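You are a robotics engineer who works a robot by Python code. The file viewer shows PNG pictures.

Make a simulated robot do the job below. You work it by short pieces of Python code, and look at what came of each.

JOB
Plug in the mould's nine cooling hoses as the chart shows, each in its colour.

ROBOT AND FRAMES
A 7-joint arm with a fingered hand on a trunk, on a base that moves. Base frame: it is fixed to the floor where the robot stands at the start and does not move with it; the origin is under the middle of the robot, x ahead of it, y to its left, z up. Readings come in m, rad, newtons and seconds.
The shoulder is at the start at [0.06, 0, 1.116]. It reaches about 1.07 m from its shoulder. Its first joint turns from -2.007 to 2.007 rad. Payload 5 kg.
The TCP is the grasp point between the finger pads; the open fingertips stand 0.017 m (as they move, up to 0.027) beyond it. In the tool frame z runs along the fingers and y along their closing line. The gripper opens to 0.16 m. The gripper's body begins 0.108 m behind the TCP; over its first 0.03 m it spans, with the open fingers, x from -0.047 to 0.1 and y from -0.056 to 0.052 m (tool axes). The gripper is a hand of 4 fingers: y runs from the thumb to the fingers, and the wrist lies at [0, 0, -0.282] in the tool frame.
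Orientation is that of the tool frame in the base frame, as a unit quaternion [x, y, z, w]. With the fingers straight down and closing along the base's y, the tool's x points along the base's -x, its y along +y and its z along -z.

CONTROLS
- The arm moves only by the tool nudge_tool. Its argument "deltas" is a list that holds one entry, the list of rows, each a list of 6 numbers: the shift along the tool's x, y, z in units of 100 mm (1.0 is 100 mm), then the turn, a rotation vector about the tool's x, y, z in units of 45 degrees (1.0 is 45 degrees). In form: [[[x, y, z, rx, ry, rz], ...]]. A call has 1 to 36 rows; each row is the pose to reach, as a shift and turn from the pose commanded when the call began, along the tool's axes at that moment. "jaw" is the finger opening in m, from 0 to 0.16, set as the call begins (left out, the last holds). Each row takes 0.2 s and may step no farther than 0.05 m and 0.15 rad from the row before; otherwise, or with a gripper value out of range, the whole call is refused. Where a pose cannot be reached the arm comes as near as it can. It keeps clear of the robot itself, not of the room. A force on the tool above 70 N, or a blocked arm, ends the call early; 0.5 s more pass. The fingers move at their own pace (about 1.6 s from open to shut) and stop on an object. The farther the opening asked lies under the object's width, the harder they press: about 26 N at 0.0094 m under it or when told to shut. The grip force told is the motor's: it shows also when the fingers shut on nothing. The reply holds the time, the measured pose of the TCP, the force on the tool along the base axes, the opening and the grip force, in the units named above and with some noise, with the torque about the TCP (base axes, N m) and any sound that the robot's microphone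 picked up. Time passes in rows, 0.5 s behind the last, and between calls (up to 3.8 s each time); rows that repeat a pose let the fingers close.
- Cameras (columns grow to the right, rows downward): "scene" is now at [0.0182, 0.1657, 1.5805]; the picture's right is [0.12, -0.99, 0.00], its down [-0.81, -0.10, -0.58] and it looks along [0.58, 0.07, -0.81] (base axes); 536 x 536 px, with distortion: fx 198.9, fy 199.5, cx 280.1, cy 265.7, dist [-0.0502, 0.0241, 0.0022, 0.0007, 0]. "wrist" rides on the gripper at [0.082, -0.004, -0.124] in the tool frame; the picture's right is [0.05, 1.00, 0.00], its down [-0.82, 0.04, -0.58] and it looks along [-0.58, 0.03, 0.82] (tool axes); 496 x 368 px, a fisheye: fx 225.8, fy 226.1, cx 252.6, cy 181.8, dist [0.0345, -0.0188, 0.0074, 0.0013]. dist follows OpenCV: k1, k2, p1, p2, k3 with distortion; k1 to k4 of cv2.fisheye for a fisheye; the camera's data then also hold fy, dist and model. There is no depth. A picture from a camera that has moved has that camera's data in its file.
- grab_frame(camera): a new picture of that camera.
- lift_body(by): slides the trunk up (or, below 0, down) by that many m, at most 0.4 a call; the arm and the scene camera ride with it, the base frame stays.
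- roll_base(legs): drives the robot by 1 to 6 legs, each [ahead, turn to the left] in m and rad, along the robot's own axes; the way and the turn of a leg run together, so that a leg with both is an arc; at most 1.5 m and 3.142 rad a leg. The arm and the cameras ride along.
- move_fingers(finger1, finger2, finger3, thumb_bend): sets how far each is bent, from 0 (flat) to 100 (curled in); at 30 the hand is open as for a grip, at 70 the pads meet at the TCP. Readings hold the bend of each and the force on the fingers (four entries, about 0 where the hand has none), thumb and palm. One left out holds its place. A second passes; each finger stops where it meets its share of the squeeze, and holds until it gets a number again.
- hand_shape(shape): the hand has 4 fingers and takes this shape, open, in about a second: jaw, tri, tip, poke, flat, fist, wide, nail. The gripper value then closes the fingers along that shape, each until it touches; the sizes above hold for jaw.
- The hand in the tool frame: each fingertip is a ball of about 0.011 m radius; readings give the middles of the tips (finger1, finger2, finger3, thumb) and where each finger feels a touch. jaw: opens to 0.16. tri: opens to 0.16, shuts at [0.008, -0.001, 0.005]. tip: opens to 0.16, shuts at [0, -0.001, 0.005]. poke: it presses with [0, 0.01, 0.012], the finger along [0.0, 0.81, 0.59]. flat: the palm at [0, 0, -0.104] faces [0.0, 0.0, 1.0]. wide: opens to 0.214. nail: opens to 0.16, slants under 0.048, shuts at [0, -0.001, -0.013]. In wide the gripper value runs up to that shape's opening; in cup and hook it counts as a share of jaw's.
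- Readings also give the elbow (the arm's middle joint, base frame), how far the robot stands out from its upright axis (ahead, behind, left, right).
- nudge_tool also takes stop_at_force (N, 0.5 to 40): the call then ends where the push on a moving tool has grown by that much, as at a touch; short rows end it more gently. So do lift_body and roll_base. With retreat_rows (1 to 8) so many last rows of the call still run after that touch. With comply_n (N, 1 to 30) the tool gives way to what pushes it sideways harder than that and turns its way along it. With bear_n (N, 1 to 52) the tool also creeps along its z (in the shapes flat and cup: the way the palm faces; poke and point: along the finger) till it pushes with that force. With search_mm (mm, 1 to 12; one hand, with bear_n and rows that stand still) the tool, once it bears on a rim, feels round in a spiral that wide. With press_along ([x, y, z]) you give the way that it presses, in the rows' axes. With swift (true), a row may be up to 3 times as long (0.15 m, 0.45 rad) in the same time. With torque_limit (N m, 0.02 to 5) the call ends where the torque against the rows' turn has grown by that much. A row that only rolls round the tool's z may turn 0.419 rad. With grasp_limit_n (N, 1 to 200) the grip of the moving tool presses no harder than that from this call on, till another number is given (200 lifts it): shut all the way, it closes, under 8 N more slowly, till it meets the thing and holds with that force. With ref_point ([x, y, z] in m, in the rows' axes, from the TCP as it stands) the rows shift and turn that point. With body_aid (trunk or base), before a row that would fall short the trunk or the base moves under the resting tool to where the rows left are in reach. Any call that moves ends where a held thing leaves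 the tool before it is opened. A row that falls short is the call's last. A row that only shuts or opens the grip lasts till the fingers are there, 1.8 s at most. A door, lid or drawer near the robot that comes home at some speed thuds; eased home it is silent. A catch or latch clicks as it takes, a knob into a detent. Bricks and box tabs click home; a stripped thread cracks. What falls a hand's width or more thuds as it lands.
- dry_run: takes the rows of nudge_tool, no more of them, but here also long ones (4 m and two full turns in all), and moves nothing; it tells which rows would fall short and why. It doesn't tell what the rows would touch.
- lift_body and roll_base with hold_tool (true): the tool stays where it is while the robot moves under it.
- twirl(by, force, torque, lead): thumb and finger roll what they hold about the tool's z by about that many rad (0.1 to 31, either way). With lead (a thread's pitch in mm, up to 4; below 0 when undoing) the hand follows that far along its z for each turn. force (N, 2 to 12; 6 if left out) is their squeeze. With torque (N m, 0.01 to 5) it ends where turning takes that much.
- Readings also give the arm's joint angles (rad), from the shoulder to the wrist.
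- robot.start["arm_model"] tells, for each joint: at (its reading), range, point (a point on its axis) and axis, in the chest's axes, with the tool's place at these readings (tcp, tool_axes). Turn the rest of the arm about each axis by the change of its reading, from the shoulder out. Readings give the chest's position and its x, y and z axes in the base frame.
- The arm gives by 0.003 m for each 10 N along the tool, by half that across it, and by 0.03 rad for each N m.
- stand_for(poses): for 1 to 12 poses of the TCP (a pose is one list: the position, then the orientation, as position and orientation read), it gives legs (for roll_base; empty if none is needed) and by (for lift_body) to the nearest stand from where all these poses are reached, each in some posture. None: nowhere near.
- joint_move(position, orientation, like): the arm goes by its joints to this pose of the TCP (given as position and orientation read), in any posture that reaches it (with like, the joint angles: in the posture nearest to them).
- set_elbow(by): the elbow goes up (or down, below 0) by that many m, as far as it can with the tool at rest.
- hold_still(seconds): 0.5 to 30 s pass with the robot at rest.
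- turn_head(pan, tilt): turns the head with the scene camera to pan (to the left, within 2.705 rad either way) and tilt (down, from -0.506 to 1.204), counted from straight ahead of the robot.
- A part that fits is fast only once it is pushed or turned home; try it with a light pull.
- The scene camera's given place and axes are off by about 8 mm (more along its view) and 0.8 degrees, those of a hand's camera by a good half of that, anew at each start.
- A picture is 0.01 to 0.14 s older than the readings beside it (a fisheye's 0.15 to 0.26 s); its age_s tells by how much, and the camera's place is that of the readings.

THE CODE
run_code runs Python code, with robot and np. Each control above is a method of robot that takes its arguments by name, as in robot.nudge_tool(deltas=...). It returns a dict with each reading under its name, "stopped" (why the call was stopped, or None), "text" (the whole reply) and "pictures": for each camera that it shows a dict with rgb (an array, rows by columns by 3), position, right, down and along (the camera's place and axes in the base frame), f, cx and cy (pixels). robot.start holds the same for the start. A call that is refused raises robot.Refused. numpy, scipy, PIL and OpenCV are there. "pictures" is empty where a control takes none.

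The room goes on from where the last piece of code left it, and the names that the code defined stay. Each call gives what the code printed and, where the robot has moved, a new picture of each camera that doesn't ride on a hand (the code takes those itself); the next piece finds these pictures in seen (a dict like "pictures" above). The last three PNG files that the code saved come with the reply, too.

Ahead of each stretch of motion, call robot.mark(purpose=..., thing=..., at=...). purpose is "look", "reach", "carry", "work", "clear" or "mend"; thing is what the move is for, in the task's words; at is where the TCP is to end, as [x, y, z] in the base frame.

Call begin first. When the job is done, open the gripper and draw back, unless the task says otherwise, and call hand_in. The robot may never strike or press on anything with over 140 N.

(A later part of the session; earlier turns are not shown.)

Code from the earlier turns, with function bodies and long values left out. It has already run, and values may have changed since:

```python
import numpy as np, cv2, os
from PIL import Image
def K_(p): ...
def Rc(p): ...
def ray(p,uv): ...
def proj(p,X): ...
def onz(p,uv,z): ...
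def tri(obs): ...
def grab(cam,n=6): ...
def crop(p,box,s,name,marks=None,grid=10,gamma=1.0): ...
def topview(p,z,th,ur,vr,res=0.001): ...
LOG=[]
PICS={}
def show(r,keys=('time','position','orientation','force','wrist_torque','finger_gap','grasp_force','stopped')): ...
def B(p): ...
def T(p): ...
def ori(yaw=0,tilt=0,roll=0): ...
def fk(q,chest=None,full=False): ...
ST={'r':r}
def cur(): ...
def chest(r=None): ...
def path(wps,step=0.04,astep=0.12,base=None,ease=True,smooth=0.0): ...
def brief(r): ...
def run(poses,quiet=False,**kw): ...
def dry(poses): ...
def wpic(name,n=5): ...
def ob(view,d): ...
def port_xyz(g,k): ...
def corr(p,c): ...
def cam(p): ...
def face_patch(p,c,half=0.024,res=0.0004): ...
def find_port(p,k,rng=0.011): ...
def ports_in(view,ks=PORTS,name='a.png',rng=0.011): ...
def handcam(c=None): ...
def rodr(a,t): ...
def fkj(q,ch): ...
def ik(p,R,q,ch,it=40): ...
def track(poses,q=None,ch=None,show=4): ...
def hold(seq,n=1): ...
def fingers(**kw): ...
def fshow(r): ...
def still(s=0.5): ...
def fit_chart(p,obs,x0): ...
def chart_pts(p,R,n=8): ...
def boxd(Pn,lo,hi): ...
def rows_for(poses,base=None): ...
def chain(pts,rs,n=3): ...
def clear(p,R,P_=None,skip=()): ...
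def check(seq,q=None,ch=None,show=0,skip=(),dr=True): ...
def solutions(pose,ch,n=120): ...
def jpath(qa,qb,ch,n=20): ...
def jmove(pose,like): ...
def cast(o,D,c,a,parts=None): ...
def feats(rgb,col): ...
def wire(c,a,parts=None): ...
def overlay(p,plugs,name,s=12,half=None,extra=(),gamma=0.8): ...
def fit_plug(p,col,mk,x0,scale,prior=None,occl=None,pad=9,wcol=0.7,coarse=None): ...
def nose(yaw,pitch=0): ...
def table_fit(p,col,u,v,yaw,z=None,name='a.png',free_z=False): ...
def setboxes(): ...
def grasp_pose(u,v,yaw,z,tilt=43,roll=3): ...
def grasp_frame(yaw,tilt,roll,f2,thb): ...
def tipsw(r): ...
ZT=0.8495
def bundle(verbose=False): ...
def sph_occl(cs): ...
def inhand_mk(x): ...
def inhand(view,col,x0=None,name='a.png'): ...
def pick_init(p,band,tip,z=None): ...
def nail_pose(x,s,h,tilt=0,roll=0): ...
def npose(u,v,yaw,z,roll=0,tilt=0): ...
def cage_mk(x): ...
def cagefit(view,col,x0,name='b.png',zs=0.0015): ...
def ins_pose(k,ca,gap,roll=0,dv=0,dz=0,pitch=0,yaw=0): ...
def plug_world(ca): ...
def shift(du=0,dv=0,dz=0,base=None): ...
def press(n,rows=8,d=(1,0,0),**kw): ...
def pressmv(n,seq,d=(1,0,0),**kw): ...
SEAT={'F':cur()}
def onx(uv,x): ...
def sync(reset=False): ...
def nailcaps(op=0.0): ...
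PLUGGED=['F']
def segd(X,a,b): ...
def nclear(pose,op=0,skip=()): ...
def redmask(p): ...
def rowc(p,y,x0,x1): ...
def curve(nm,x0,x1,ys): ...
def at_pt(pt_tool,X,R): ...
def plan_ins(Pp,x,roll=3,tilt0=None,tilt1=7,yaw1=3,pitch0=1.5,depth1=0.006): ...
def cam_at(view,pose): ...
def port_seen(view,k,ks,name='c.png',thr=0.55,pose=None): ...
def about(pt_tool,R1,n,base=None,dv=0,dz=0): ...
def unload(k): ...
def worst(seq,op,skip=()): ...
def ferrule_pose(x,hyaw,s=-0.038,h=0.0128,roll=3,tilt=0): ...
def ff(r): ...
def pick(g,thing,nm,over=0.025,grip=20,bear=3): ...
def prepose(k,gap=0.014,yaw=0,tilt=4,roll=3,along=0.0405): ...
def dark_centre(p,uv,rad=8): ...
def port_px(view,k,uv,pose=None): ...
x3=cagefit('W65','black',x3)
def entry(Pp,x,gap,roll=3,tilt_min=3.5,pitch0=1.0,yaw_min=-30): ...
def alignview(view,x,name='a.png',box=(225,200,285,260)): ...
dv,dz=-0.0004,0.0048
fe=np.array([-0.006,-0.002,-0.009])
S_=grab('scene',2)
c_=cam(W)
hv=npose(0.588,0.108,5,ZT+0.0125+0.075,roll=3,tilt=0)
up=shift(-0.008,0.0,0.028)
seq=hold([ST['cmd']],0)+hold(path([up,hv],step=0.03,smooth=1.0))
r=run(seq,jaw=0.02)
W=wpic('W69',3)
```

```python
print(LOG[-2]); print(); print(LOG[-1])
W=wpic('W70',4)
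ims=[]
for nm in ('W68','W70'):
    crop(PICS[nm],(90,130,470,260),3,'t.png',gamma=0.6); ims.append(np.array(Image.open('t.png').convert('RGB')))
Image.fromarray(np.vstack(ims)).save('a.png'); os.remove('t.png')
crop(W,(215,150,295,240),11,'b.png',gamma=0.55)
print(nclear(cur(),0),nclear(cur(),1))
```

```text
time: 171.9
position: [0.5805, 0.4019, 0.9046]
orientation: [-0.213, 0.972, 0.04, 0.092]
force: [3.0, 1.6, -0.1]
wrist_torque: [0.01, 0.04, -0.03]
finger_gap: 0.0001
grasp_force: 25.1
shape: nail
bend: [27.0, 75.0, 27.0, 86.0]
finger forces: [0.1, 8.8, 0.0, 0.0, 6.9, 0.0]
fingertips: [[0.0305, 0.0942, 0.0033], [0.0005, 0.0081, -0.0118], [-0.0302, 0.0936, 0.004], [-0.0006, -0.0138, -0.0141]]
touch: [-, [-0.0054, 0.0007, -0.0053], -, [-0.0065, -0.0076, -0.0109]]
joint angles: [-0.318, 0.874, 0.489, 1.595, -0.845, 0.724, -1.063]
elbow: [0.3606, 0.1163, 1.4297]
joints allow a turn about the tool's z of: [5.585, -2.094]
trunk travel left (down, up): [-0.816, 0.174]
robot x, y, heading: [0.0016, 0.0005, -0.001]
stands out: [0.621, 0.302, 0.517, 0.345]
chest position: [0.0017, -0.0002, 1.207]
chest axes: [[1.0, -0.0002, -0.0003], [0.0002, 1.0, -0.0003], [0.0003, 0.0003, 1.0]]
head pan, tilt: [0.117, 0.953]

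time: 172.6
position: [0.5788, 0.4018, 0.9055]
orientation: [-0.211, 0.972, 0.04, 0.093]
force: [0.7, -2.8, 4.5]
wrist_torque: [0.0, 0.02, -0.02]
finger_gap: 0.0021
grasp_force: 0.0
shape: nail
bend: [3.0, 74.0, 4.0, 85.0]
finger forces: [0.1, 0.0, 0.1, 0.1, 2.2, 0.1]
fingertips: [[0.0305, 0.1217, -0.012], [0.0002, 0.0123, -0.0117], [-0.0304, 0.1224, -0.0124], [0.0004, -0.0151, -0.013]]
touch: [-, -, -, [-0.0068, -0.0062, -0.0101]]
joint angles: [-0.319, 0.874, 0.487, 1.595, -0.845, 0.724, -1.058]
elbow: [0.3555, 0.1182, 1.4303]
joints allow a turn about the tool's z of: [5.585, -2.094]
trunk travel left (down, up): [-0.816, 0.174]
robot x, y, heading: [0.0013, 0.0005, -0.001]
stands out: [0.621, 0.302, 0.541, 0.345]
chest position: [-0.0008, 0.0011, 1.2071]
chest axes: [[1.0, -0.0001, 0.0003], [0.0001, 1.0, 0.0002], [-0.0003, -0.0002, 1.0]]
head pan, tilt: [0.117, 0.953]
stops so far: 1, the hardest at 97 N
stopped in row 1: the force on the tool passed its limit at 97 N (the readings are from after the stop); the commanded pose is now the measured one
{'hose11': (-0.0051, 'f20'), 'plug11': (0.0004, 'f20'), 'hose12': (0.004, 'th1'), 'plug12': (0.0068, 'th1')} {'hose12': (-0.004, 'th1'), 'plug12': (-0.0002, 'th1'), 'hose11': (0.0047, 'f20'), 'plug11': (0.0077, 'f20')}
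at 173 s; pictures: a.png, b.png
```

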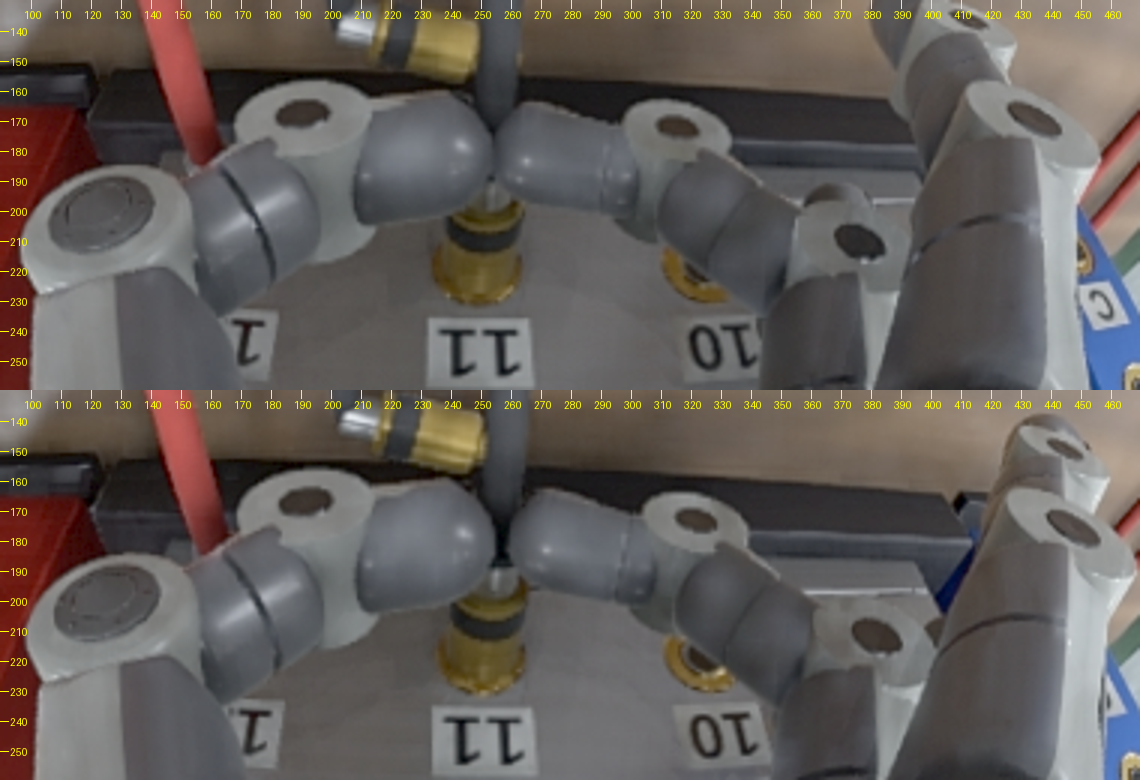

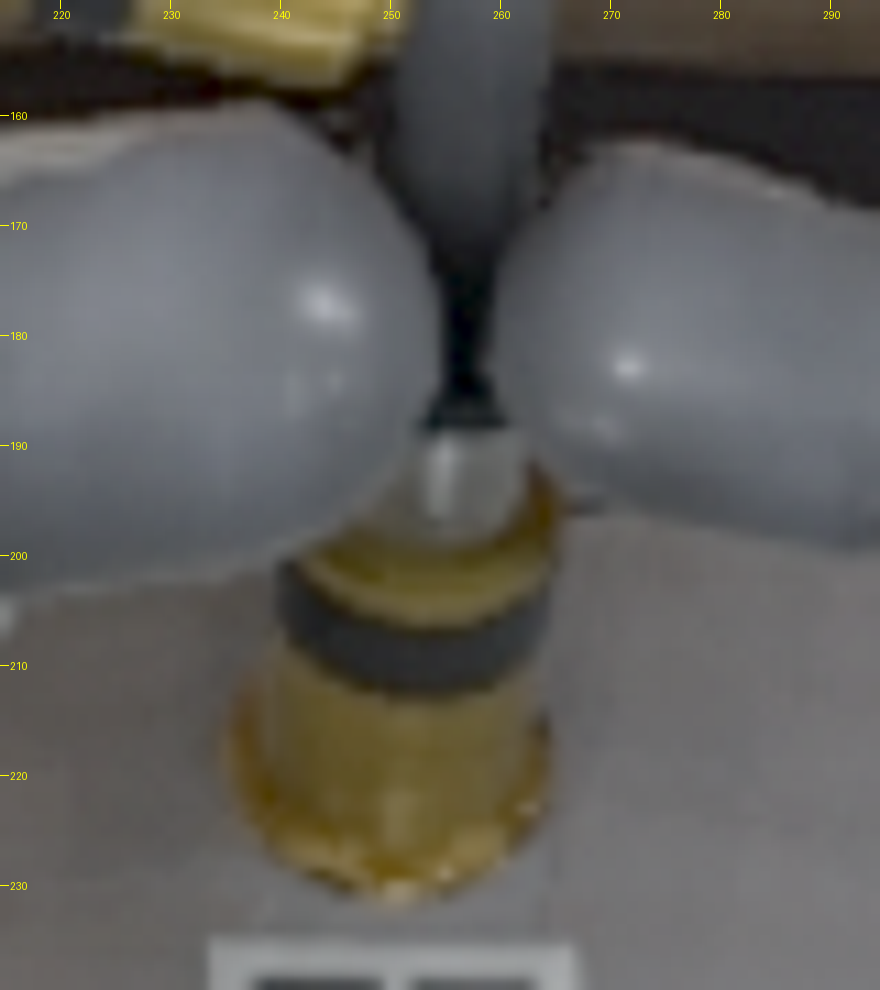

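```python
robot.mark(purpose='mend',thing='nails caught at the plug in port 11',at=[float(x) for x in shift(-0.008,0,0)[0]])
r=run([shift(-0.002,-0.0004,0.0003),shift(-0.005,-0.0004,0.0003),shift(-0.008,-0.0004,0.0)],stop_at_force=12); ff(r)
print(r['text'].split('bend')[1][:250])
W=wpic('W71',2); crop(W,(215,150,295,240),11,'b.png',gamma=0.55)
```

```text
(ended 0.0072 m, 0.006 rad off the last row)
t 174.6 uvz [0.689  0.1438 0.9059] F(uvz) [-1.  -1.2  1.4] Tq [0.   0.01 0.  ] gap 0.0017 grip 4.2 stop stopped in row 3: the force on the tool changed by as much as was asked; the commanded pose now lies on the row's line, as far along as the tool got
   q [-0.319, 0.866, 0.485, 1.609, -0.845, 0.712, -1.049] elbow [ 0.371 -0.031  1.43 ] chest z 1.207
   >> joints allow a turn about the tool's z of: [5.585, -2.094]
   >> stops so far: 1, the hardest at 97 N
   >> stopped in row 3: the force on the tool changed by as much as was asked; the commanded pose now lies on the row's line, as far along as the tool got
   [-1.0463 -1.1854  1.4   ] ['finger forces: [0.0, 0.0, 0.0, 0.0, 0.2, 0.1]'] [] []
: [19.0, 74.0, 14.0, 85.0]
finger forces: [0.0, 0.0, 0.0, 0.0, 0.2, 0.1]
fingertips: [[0.0298, 0.1043, 0.0001], [-0.0003, 0.0115, -0.0125], [-0.0298, 0.1087, -0.0025], [-0.0002, -0.0143, -0.0138]]
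joint angles: [-0.319, 0.866, 0.485, 1.609, -0.845, 0
at 175 s; pictures: scene, b.png
```

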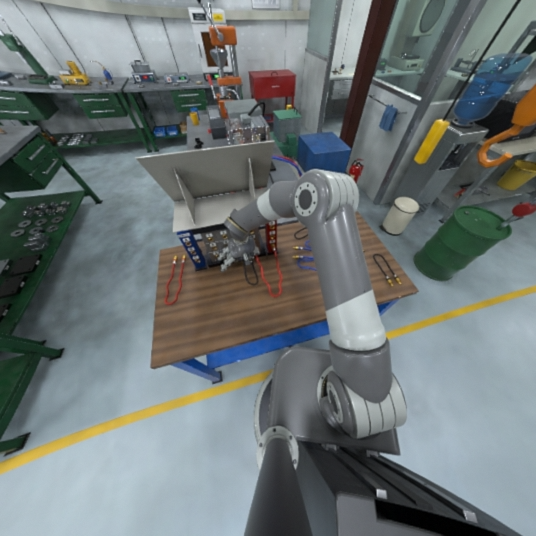

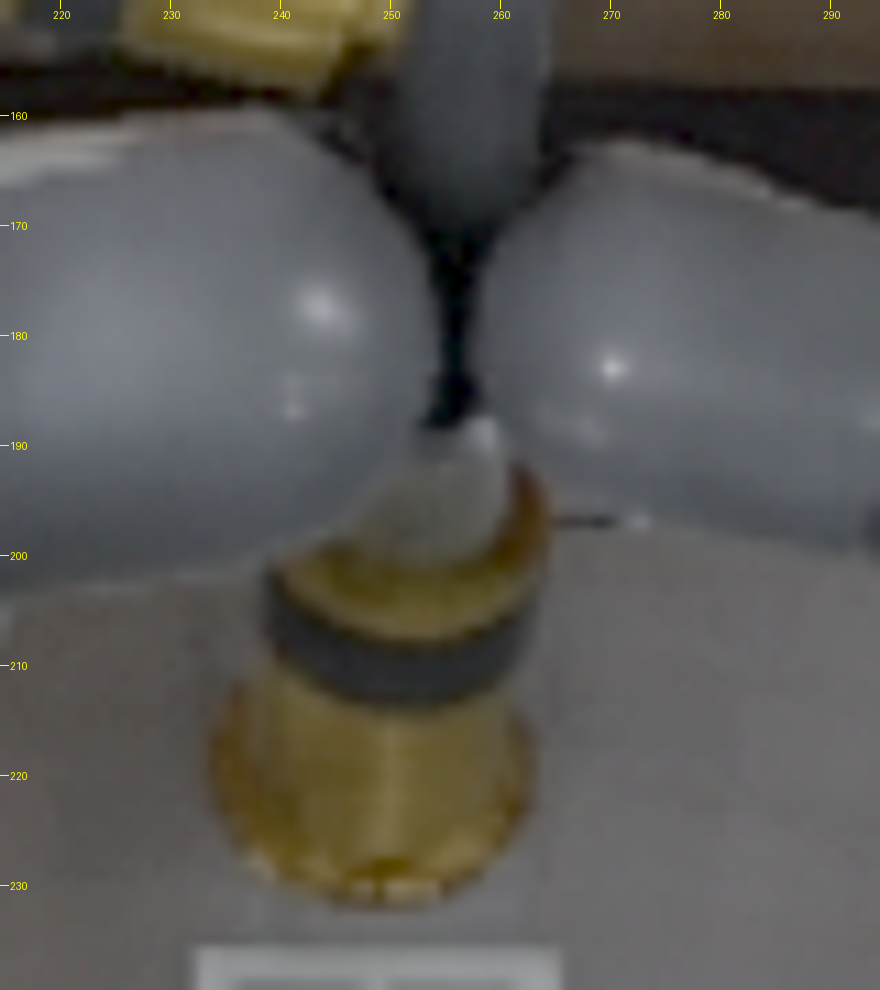

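```python
fe=np.array([-0.004,-0.002,-0.010])
seq=about(fe,ori(2,7,2),3,dz=-0.0018)
print(nclear(seq[-1],0,skip=('11',)))
r=run(hold(seq,2),stop_at_force=8); ff(r)
print(r['text'].split('force:')[1][:40], r['text'].split('bend')[1][:250])
W=wpic('W72',2); crop(W,(215,150,295,240),11,'b.png',gamma=0.55)
```

```text
{'hose12': (0.0037, 'th1'), 'plug12': (0.0064, 'th1'), 'mould': (0.01, 'f30'), 'top': (0.0127, 'body0')}
t 176.1 uvz [0.6877 0.1448 0.9042] F(uvz) [ 1.7 -0.6  3.5] Tq [-0.   -0.01  0.  ] gap 0.0023 grip 6.2 stop None
   q [-0.307, 0.913, 0.513, 1.518, -0.82, 0.857, -1.169] elbow [ 0.384 -0.032  1.414] chest z 1.207
   >> touch: [-, -, -, [-0.0086, -0.0058, -0.0106]]
   >> joints allow a turn about the tool's z of: [5.585, -1.92]
   >> stops so far: 1, the hardest at 97 N
   [ 2.1311 -1.1219  2.7   ] ['finger forces: [0.1, 0.0, 0.0, 0.0, 0.5, 0.1]'] ['touch: [-, -, -, [-0.0086, -0.0058, -0.0106]]'] []
 [2.4, -0.2, 2.7]
mean  : [26.0, 74.0, 24.0, 86.0]
finger forces: [0.1, 0.0, 0.0, 0.0, 0.5, 0.1]
fingertips: [[0.0297, 0.0958, 0.0046], [-0.0003, 0.0115, -0.0125], [-0.0296, 0.0986, 0.0028], [-0.0002, -0.0143, -0.0138]]
touch: [-, -, -, [-0.0086, -0.0058, -0.0106]]
joint an
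at 176 s; pictures: scene, b.png
```

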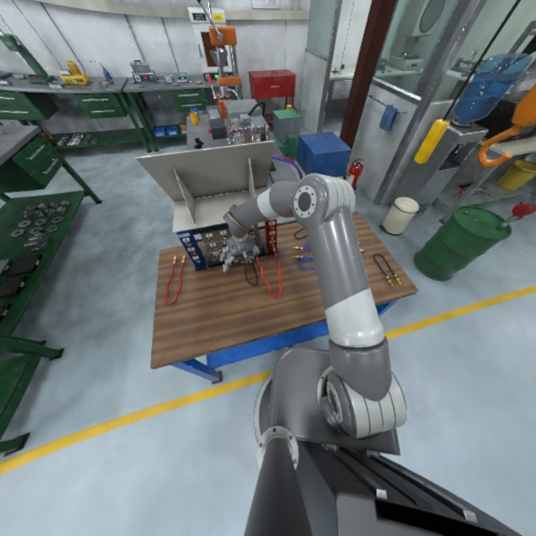

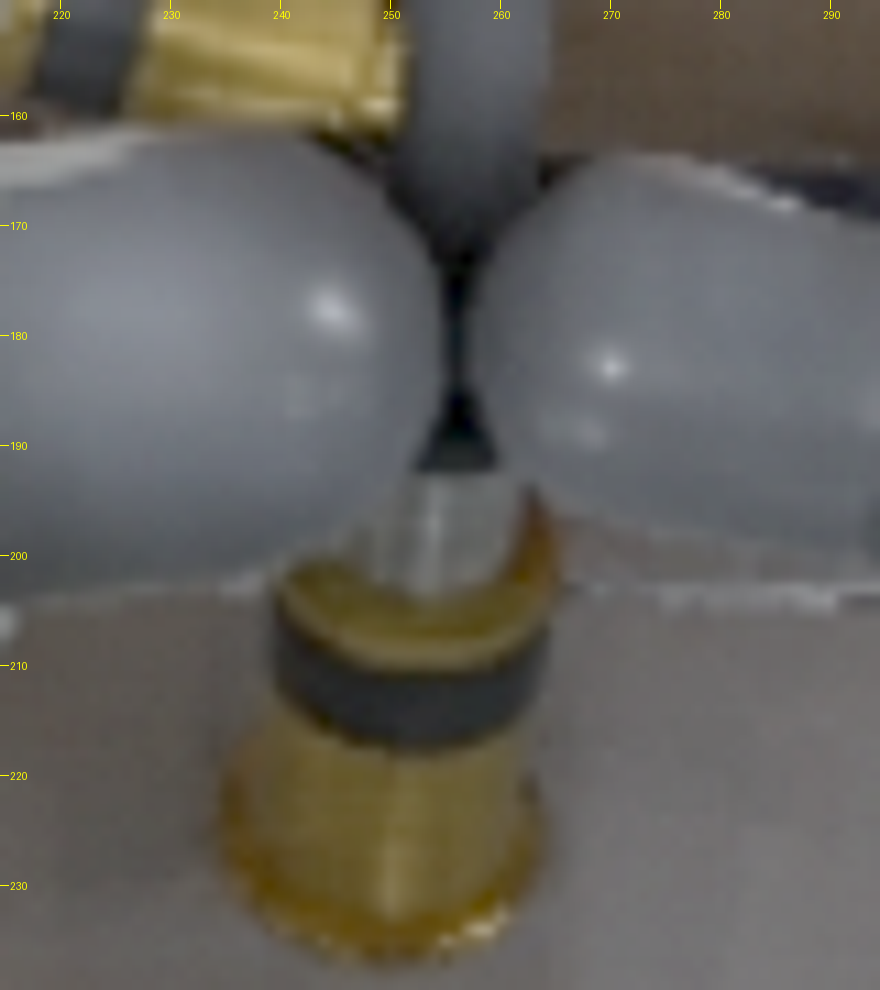

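```python
robot.mark(purpose='clear',thing='black hose in port 11',at=[float(x) for x in ST['cmd'][0]])
r=run([shift(0.0005,0,0.0006)],jaw=0.009); ff(r)
W=wpic('W73',2); crop(W,(215,140,295,230),11,'b.png',gamma=0.55)
```

```text
t 177.8 uvz [0.6878 0.1442 0.9032] F(uvz) [ 0.2  0.3 -0.4] Tq [-0.04 -0.01 -0.02] gap 0.009 grip 0.0 stop None
   q [-0.307, 0.915, 0.513, 1.518, -0.82, 0.857, -1.171] elbow [ 0.384 -0.032  1.414] chest z 1.207
   >> joints allow a turn about the tool's z of: [5.585, -1.92]
   >> stops so far: 1, the hardest at 97 N
   [ 0.2483  0.3291 -0.4   ] ['finger forces: [0.0, 0.0, 0.0, 0.1, 0.0, 0.0]'] [] []
at 178 s; pictures: scene, b.png
```

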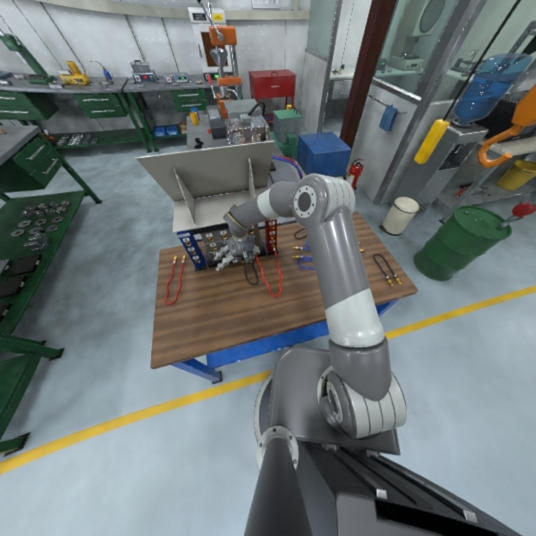

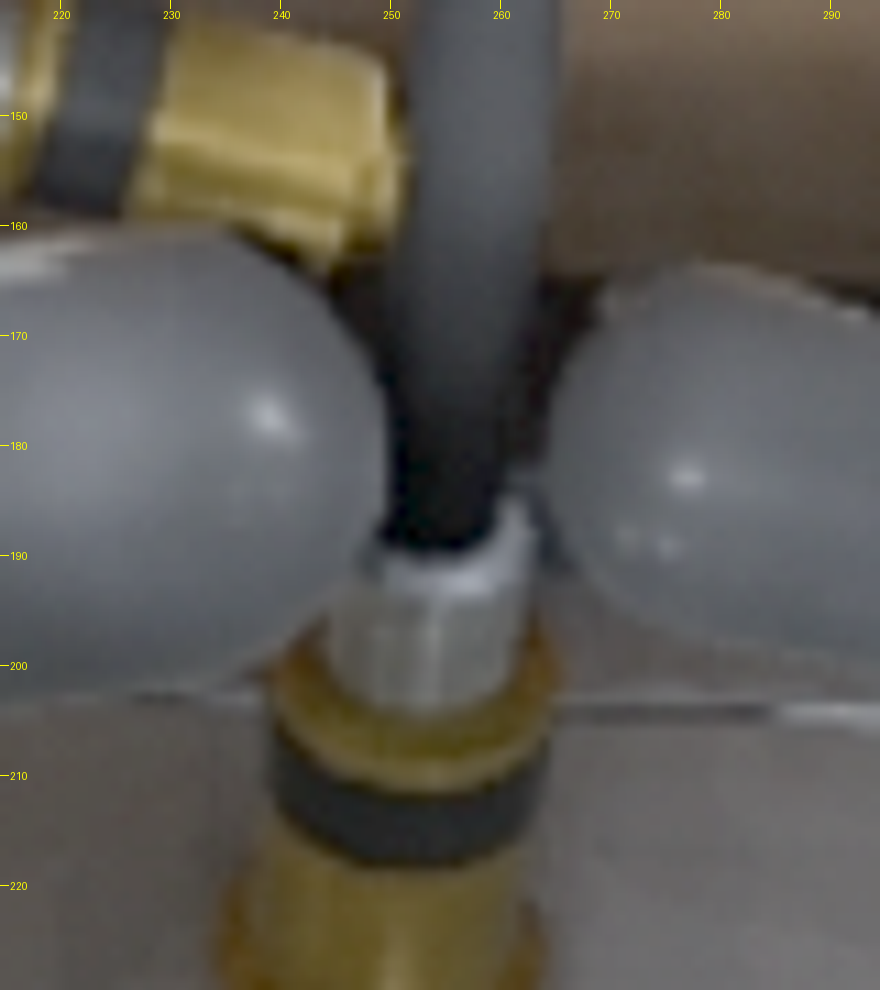

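```python
print(sync(True))
hv=npose(0.590,0.095,5,ZT+0.0125+0.075,roll=3,tilt=0)
up=shift(-0.008,0.0,0.028)
seq=hold(path([shift(-0.002,0,0.008),up,hv],step=0.025,smooth=1.0))
robot.mark(purpose='reach',thing='free leg of the black hose',at=[float(x) for x in hv[0]])
r=run(seq,jaw=0.014)
print(sync())
W=wpic('W74',3)
Image.fromarray(W['rgb'].astype(np.uint8)).resize((1240,920),Image.LANCZOS).save('a.png')
```

```text
[-0.0008  0.0004 -0.0017]
t 179.8 uvz [0.5898 0.0962 0.9231] F(uvz) [-0.5  0.  -0.1] Tq [0.02 0.   0.01] gap 0.0127 grip 0.1 stop None
   q [-0.136, 0.754, 0.595, 1.808, -0.747, 0.85, -1.292] elbow [ 0.34  -0.079  1.465] chest z 1.2064
   >> joints allow a turn about the tool's z of: [6.109, -1.92]
   >> stops so far: 1, the hardest at 97 N
[-0.     -0.0009 -0.001 ]
at 180 s; pictures: scene, a.png
```

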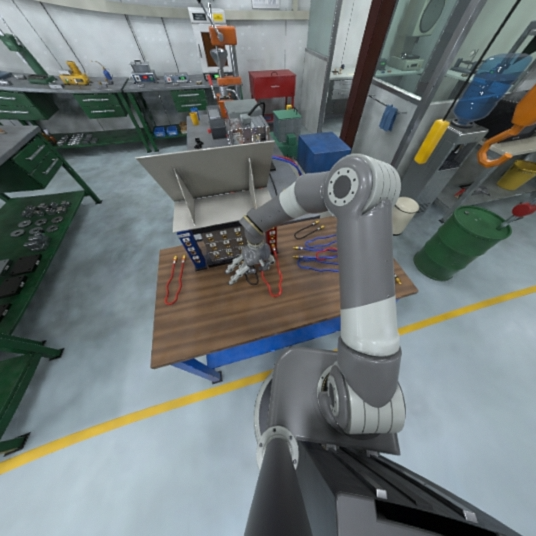

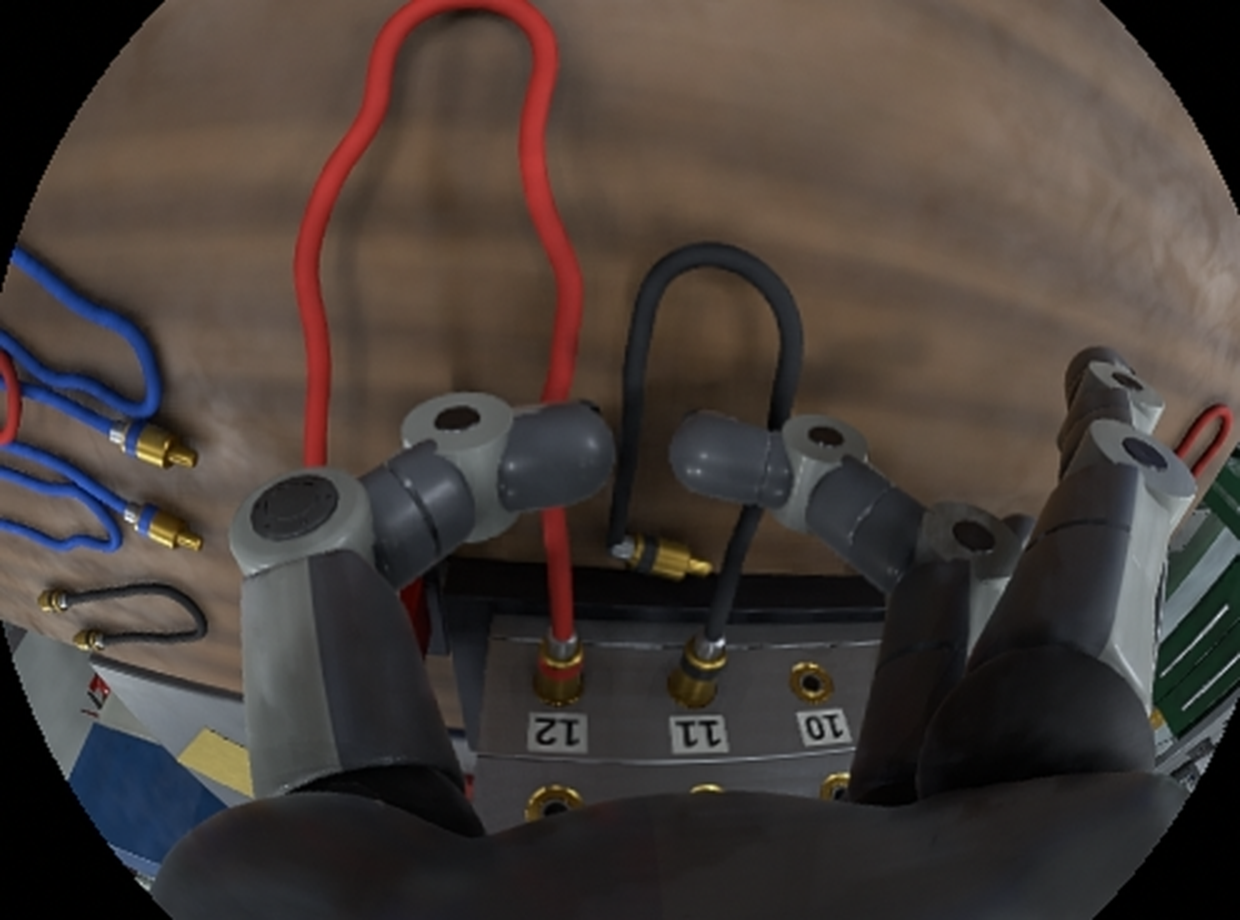

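```python
def colmask(p,col):
    im=p['rgb'].astype(float); R,G,Bl=im[...,0],im[...,1],im[...,2]
    if col=='red': return (R>60)&(R>2.0*G)&(R>2.0*Bl)
    if col=='blue': return (Bl>60)&(Bl>1.6*R)&(Bl>1.2*G)
    return (Bl>=R*0.97)&(R+G+Bl<290)
def trace(p,col,pts,half=9):
    # refine a rough polyline to the hose's middle, return points and widths
    m=cv2.GaussianBlur(colmask(p,col).astype(np.float32),(0,0),0.6); pts=np.array(pts,float)
    s=np.r_[0,np.cumsum(np.linalg.norm(np.diff(pts,axis=0),axis=1))]; t=np.arange(0,s[-1],2.0)
    from scipy.interpolate import splprep,splev
    tck,_=splprep(pts.T,u=s,s=0,k=min(3,len(pts)-1)); P=np.array(splev(t,tck)).T; D=np.array(splev(t,tck,der=1)).T
    out=[];ws=[]
    for q,d in zip(P,D):
        n=np.array([-d[1],d[0]])/np.linalg.norm(d); o=np.arange(-half,half+.1,0.25); S=q+o[:,None]*n
        v=cv2.remap(m,S[:,0].astype(np.float32)[None],S[:,1].astype(np.float32)[None],cv2.INTER_LINEAR)[0]
        if v.sum()<4: continue
        out.append(q+n*(v*o).sum()/v.sum()); ws.append(v.sum()*0.25)
    return np.array(out),np.array(ws)
def tri_curves(ca,A,cb,Bc,every=5):
    out=[]
    for a in A[::every]:
        e=[np.abs(np.concatenate(tri([(ca,a),(cb,b)])[1])).max() for b in Bc]; i=int(np.argmin(e))
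        if e[i]<0.8: out.append((a,T(tri([(ca,a),(cb,Bc[i])])[0])))
    return out
A,wa=trace(W,'black',np.array([(620,535),(628,440),(635,360),(648,295),(680,262),(715,254),(760,277),(788,330),(782,410)])/2.5,half=8)
Bc,wb=trace(PICS['W70'],'black',np.array([(515,335),(500,250),(485,160),(467,60),(462,5)])/2.5,half=9)
for a,X in tri_curves(cam(W),A,cam(PICS['W70']),Bc,4): print(a.round(1),X)
c_=cam(W)
for a,w_ in list(zip(A,wa))[::8]:
    d=ray(c_,a); d=d[-1] if isinstance(d,tuple) else d; d=d/np.linalg.norm(d)
    print(a.round(1),round(w_,1),T(np.array(c_['position'])+d*0.008*226/w_))
A2,w2=trace(W,'red',np.array([(562,630),(555,520),(558,400),(568,300),(548,230),(533,150),(544,60),(520,12),(470,3)])/2.5,half=9)
B2,_=trace(PICS['W70'],'red',np.array([(395,430),(365,320),(335,220),(315,120),(330,20)])/2.5,half=10)
for a,X in tri_curves(cam(W),A2,cam(PICS['W70']),B2,8): print('red',a.round(1),X)
for a,w_ in list(zip(A2,w2))[::12]:
    d=ray(c_,a); d=d[-1] if isinstance(d,tuple) else d; d=d/np.linalg.norm(d)
    print(a.round(1),round(w_,1),T(np.array(c_['position'])+d*0.008*226/w_))
```

```text
[246.8 213.9] [0.6895 0.1061 0.8617]
[247.5 205.8] [0.6766 0.1054 0.862 ]
[248.  197.8] [0.6647 0.1045 0.8623]
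[248.5 189.8] [0.6559 0.1038 0.8602]
[248.4 181.8] [0.6456 0.1026 0.8598]
[250.1 174. ] [0.6324 0.1025 0.8649]
[252.6 166.3] [0.6187 0.1026 0.8725]
[253.2 158.4] [0.6084 0.1016 0.8758]
[253.  150.3] [0.6003 0.1004 0.8759]
[254.  142.2] [0.5941 0.1001 0.8735]
[246.8 213.9] 6.7 [0.6973 0.1075 0.8534]
[248.  197.8] 5.0 [0.7388 0.1174 0.7729]
[248.4 181.8] 8.9 [0.6281 0.0994 0.8841]
[252.6 166.3] 5.9 [0.6709 0.1147 0.7875]
[253.  150.3] 7.0 [0.6287 0.1075 0.8214]
[255.5 134.2] 6.1 [0.6271 0.1132 0.7787]
[259.1 118.8] 6.7 [0.5992 0.1123 0.7966]
[268.7 105.6] 6.8 [0.5816 0.1207 0.7972]
[284.5 101.5] 8.0 [0.5647 0.129  0.8345]
[299.7 106.7] 7.9 [0.5675 0.1451 0.8351]
[311.2 118.5] 7.6 [0.578  0.1601 0.835 ]
[316.  134.2] 7.1 [0.5972 0.1729 0.8281]
[314.9 150.5] 6.9 [0.6164 0.1766 0.8297]
red [224.4 236. ] [0.6725 0.0813 0.9108]
red [222.7 220.1] [0.6562 0.0787 0.9063]
red [221.  204.1] [0.6391 0.0764 0.9042]
red [224.  147.9] [0.5936 0.0756 0.8891]
[225. 252.] 7.0 [0.7185 0.0837 0.8953]
[223.5 228. ] 8.0 [0.6773 0.0802 0.8965]
[221.  204.1] 9.2 [0.642  0.0764 0.9009]
[225.  139.8] 11.1 [0.5808 0.076  0.9011]
[227.5 116.3] 10.2 [0.5704 0.0761 0.8802]
[220.5  93.1] 10.6 [0.5516 0.0694 0.8833]
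[213.3  69.9] 10.5 [0.5355 0.0624 0.879 ]
[213.2  45.7] 10.8 [0.5177 0.0611 0.8813]
[217.5  22.2] 10.2 [0.5001 0.0614 0.8712]
[204.1   3.1] 8.3 [0.4812 0.0447 0.835 ]
at 180 s; pictures: none, as the robot has not moved
```

```python
g=at_pt(np.array([0,-0.001,-0.0105]),np.array([0.600,0.0995,0.8725]),ori(3,0,3))
print(T(g[0]),nclear(g,1))
robot.mark(purpose='reach',thing='free leg of the black hose',at=[float(x) for x in g[0]])
r=run(hold(path([shift(0,0,0.03,base=g),g],step=0.016))); ff(r)
W=wpic('W75',2)
Image.fromarray(W['rgb'].astype(np.uint8)).resize((1240,920),Image.LANCZOS).save('a.png')
```

```text
[0.5999 0.101  0.8621] {'hose11': (0.0075, 'f21'), 'table': (0.0135, 'th0'), 'hoseF': (0.0242, 'th2'), 'hose12': (0.0258, 'th0')}
t 181.5 uvz [0.6007 0.1018 0.8627] F(uvz) [1.1 0.3 4.3] Tq [-0.05  0.01  0.01] gap 0.0139 grip 0.1 stop None
   q [-0.201, 0.883, 0.524, 1.747, -0.777, 0.771, -1.204] elbow [ 0.373 -0.068  1.428] chest z 1.2065
   >> joints allow a turn about the tool's z of: [5.76, -1.92]
   >> stops so far: 1, the hardest at 97 N
   [1.102  0.2927 4.3   ] ['finger forces: [0.0, 0.0, 0.0, 0.0, 0.0, 0.0]'] [] []
at 182 s; pictures: scene, a.png
```

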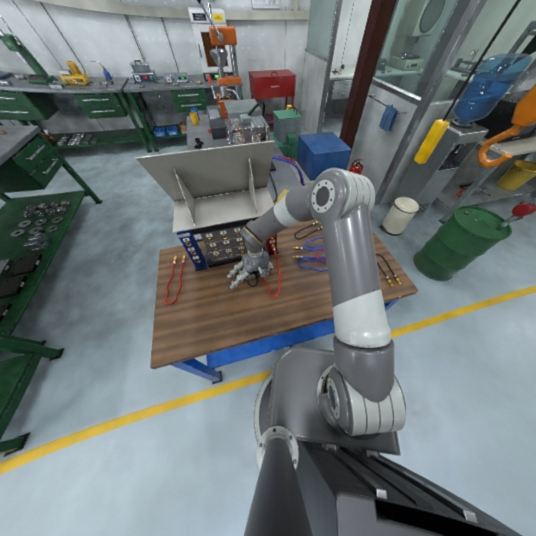

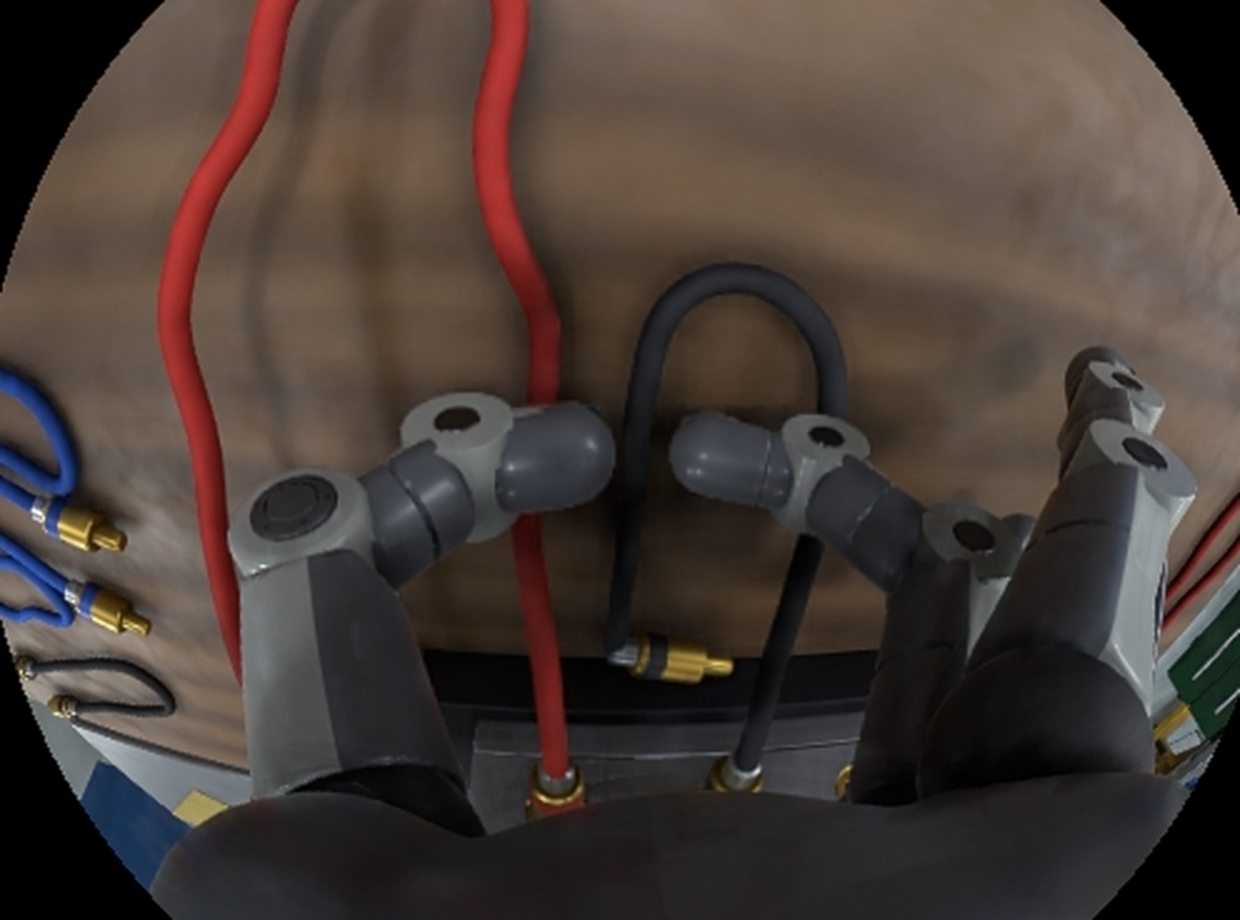

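```python
c_=cam(W)
print(T(onz(c_,np.array([637,430])/2.5,ZT+0.004)),T(onz(c_,np.array([640,400])/2.5,ZT+0.004)),T(onz(c_,np.array([735,277])/2.5,ZT+0.004)))
g=shift(0,-0.0005,0.8485-ST['cmd'][0][2])
r=run(path([g],step=0.005,ease=False),stop_at_force=12); ff(r)
r=run(hold([ST['cmd']],3),jaw=0.0,grasp_limit_n=18); ff(r)
W=wpic('W76',2)
Image.fromarray(W['rgb'].astype(np.uint8)).resize((1240,920),Image.LANCZOS).save('a.png')
```

```text
[0.6083 0.1028 0.8535] [0.5985 0.1027 0.8535] [0.5613 0.1227 0.8535]
t 182.6 uvz [0.6035 0.1009 0.8532] F(uvz) [ 3.  -0.1 13.6] Tq [-0.22 -0.05  0.03] gap 0.0158 grip 0.1 stop None
   q [-0.211, 0.899, 0.51, 1.738, -0.785, 0.754, -1.19] elbow [ 0.374 -0.067  1.418] chest z 1.2066
   >> joints allow a turn about the tool's z of: [5.76, -1.92]
   >> stops so far: 1, the hardest at 97 N
   [ 3.0072 -0.0815 13.6   ] ['finger forces: [0.0, 0.1, 0.0, 0.1, 0.0, 0.0]'] [] []
t 184.3 uvz [0.603  0.0985 0.8539] F(uvz) [ 4.  -0.7 12.5] Tq [-0.2  -0.04  0.11] gap 0.0 grip 18.2 stop None
   q [-0.211, 0.899, 0.51, 1.738, -0.785, 0.754, -1.192] elbow [ 0.374 -0.067  1.418] chest z 1.2065
   >> joints allow a turn about the tool's z of: [5.76, -1.92]
   >> stops so far: 1, the hardest at 97 N
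   [ 4.6138 -1.4153 12.3   ] ['finger forces: [0.0, 0.1, 0.0, 0.0, 0.0, 0.1]'] [] []
at 184 s; pictures: scene, a.png
```

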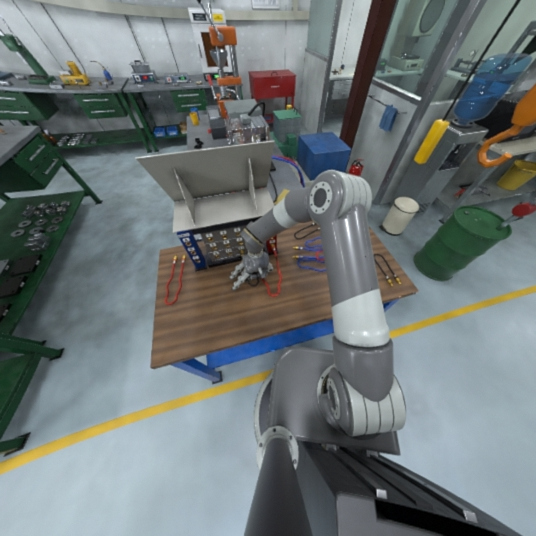

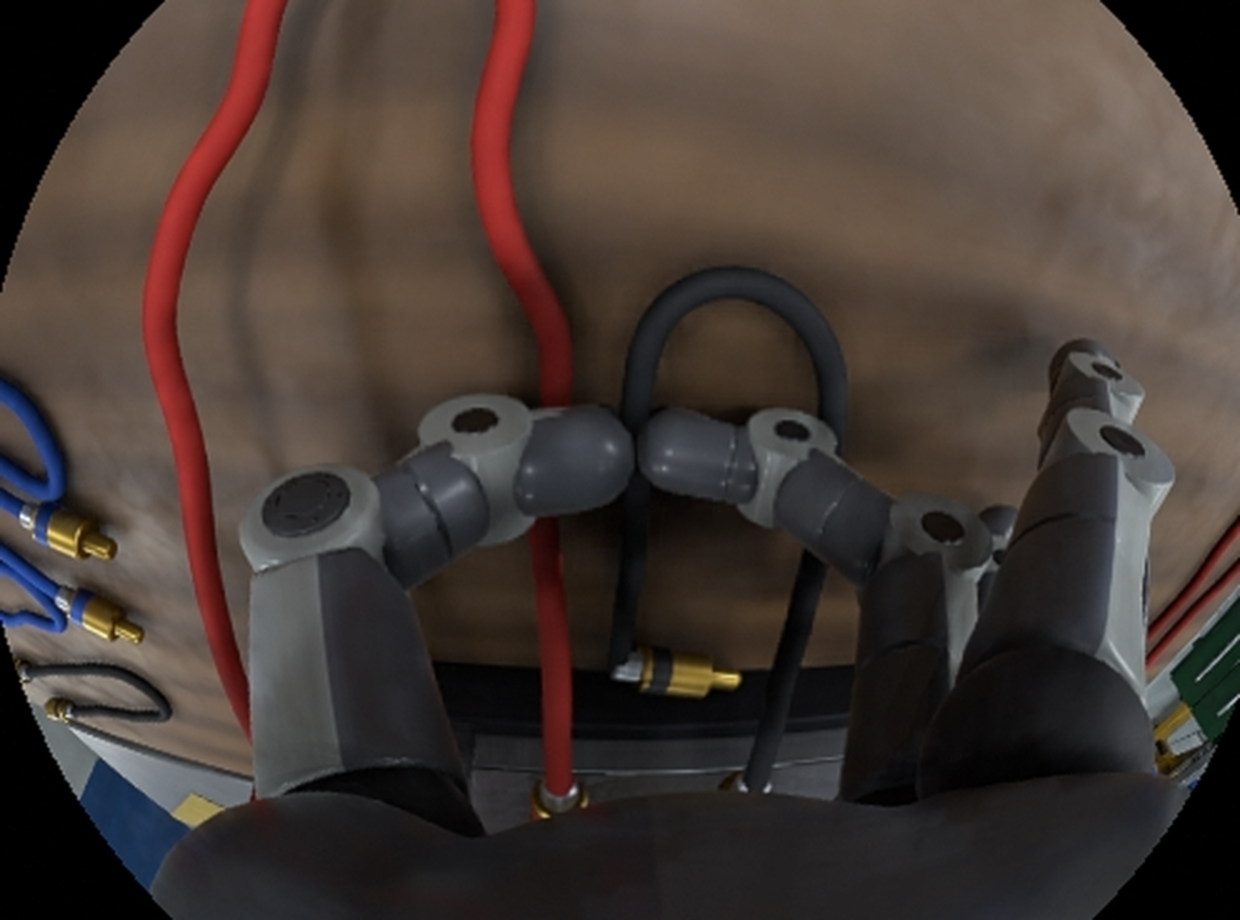

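```python
robot.mark(purpose='carry',thing='free leg of the black hose, out from under the others',at=[float(x) for x in shift(-0.012,0.005,0.05)[0]])
r=run(hold(path([shift(0,0,0.012),shift(-0.012,0.005,0.05)],step=0.014))); ff(r)
print(sync(True))
W=wpic('W77',1)
Image.fromarray(W['rgb'].astype(np.uint8)).resize((1240,920),Image.LANCZOS).save('a.png')
```

```text
t 185.9 uvz [0.5898 0.1052 0.8975] F(uvz) [-0.6 -0.4 -0.5] Tq [-0.03  0.01 -0.04] gap 0.0 grip 18.4 stop None
   q [-0.178, 0.799, 0.559, 1.798, -0.749, 0.81, -1.218] elbow [ 0.354 -0.07   1.453] chest z 1.2064
   >> joints allow a turn about the tool's z of: [5.934, -1.92]
   >> stops so far: 1, the hardest at 97 N
   [-0.6026 -0.396  -0.5   ] ['finger forces: [0.0, 0.1, 0.0, 0.0, 0.0, 0.0]'] [] []
[ 0.0019 -0.0003 -0.001 ]
at 186 s; pictures: scene, a.png
```

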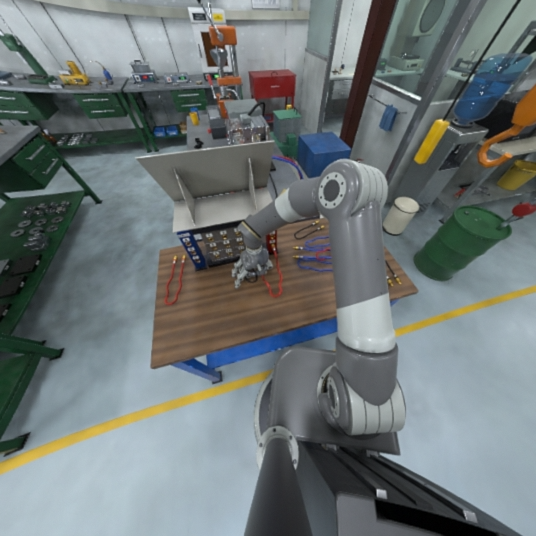

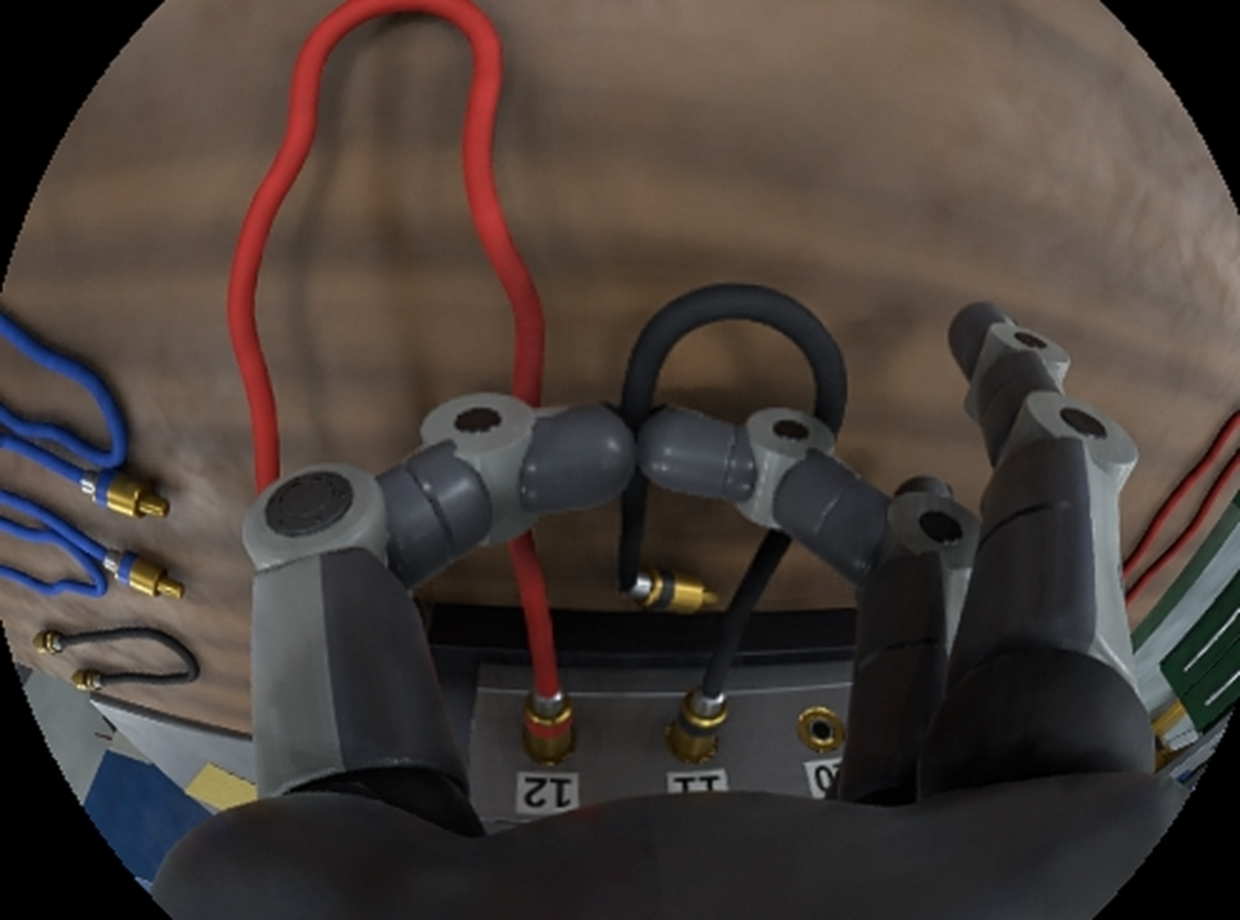

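```python
wps=[(B([0.56,0.12,0.975]),ori(10,0,3)),(B([0.54,0.165,1.025]),ori(30,0,3)),(B([0.545,0.26,1.005]),ori(68,0,3)),(B([0.55,0.33,0.94]),ori(92,0,3))]
seq=hold(path(wps,step=0.025,astep=0.13,smooth=1.0))
check(seq); print(worst(seq,0))
robot.mark(purpose='carry',thing='free leg of the black hose, out from under the others',at=[float(x) for x in wps[-1][0]])
r=run(seq); ff(r)
print(sync())
W=wpic('W78',1)
Image.fromarray(W['rgb'].astype(np.uint8)).resize((1240,920),Image.LANCZOS).save('a.png')
S_=grab('scene',1); crop(S_,(150,200,300,340),7,'b.png')
```

```text
rows 18 ik err 0.000 limit margin 0.57 max dq 0.11 min clear (0.0398, 'table', 'th') row 0 end (0.0732, 'table', 'th') q [-0.48  0.96  0.82  1.52 -1.07  1.22 -2.43] elbow [0.38 0.03 1.4 ]
  dry: every row is in reach
('hose12', (0.0096, 'th0'), 0)
t 189.9 uvz [0.5482 0.331  0.9394] F(uvz) [-0.8  0.8 -0.4] Tq [-0.03 -0.01  0.  ] gap 0.0 grip 18.1 stop None
   q [-0.489, 0.953, 0.805, 1.522, -1.059, 1.211, -2.423] elbow [0.385 0.032 1.409] chest z 1.2065
   >> joints allow a turn about the tool's z of: [6.283, -0.524]
   >> heard: thud
   >> stops so far: 1, the hardest at 97 N
   [-0.7642  0.7589 -0.4   ] ['finger forces: [0.0, 0.1, 0.1, 0.0, 0.0, 0.1]'] [] ['heard: thud']
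[-0.0018  0.001  -0.0006]
at 191 s; pictures: scene, a.png, b.png
```

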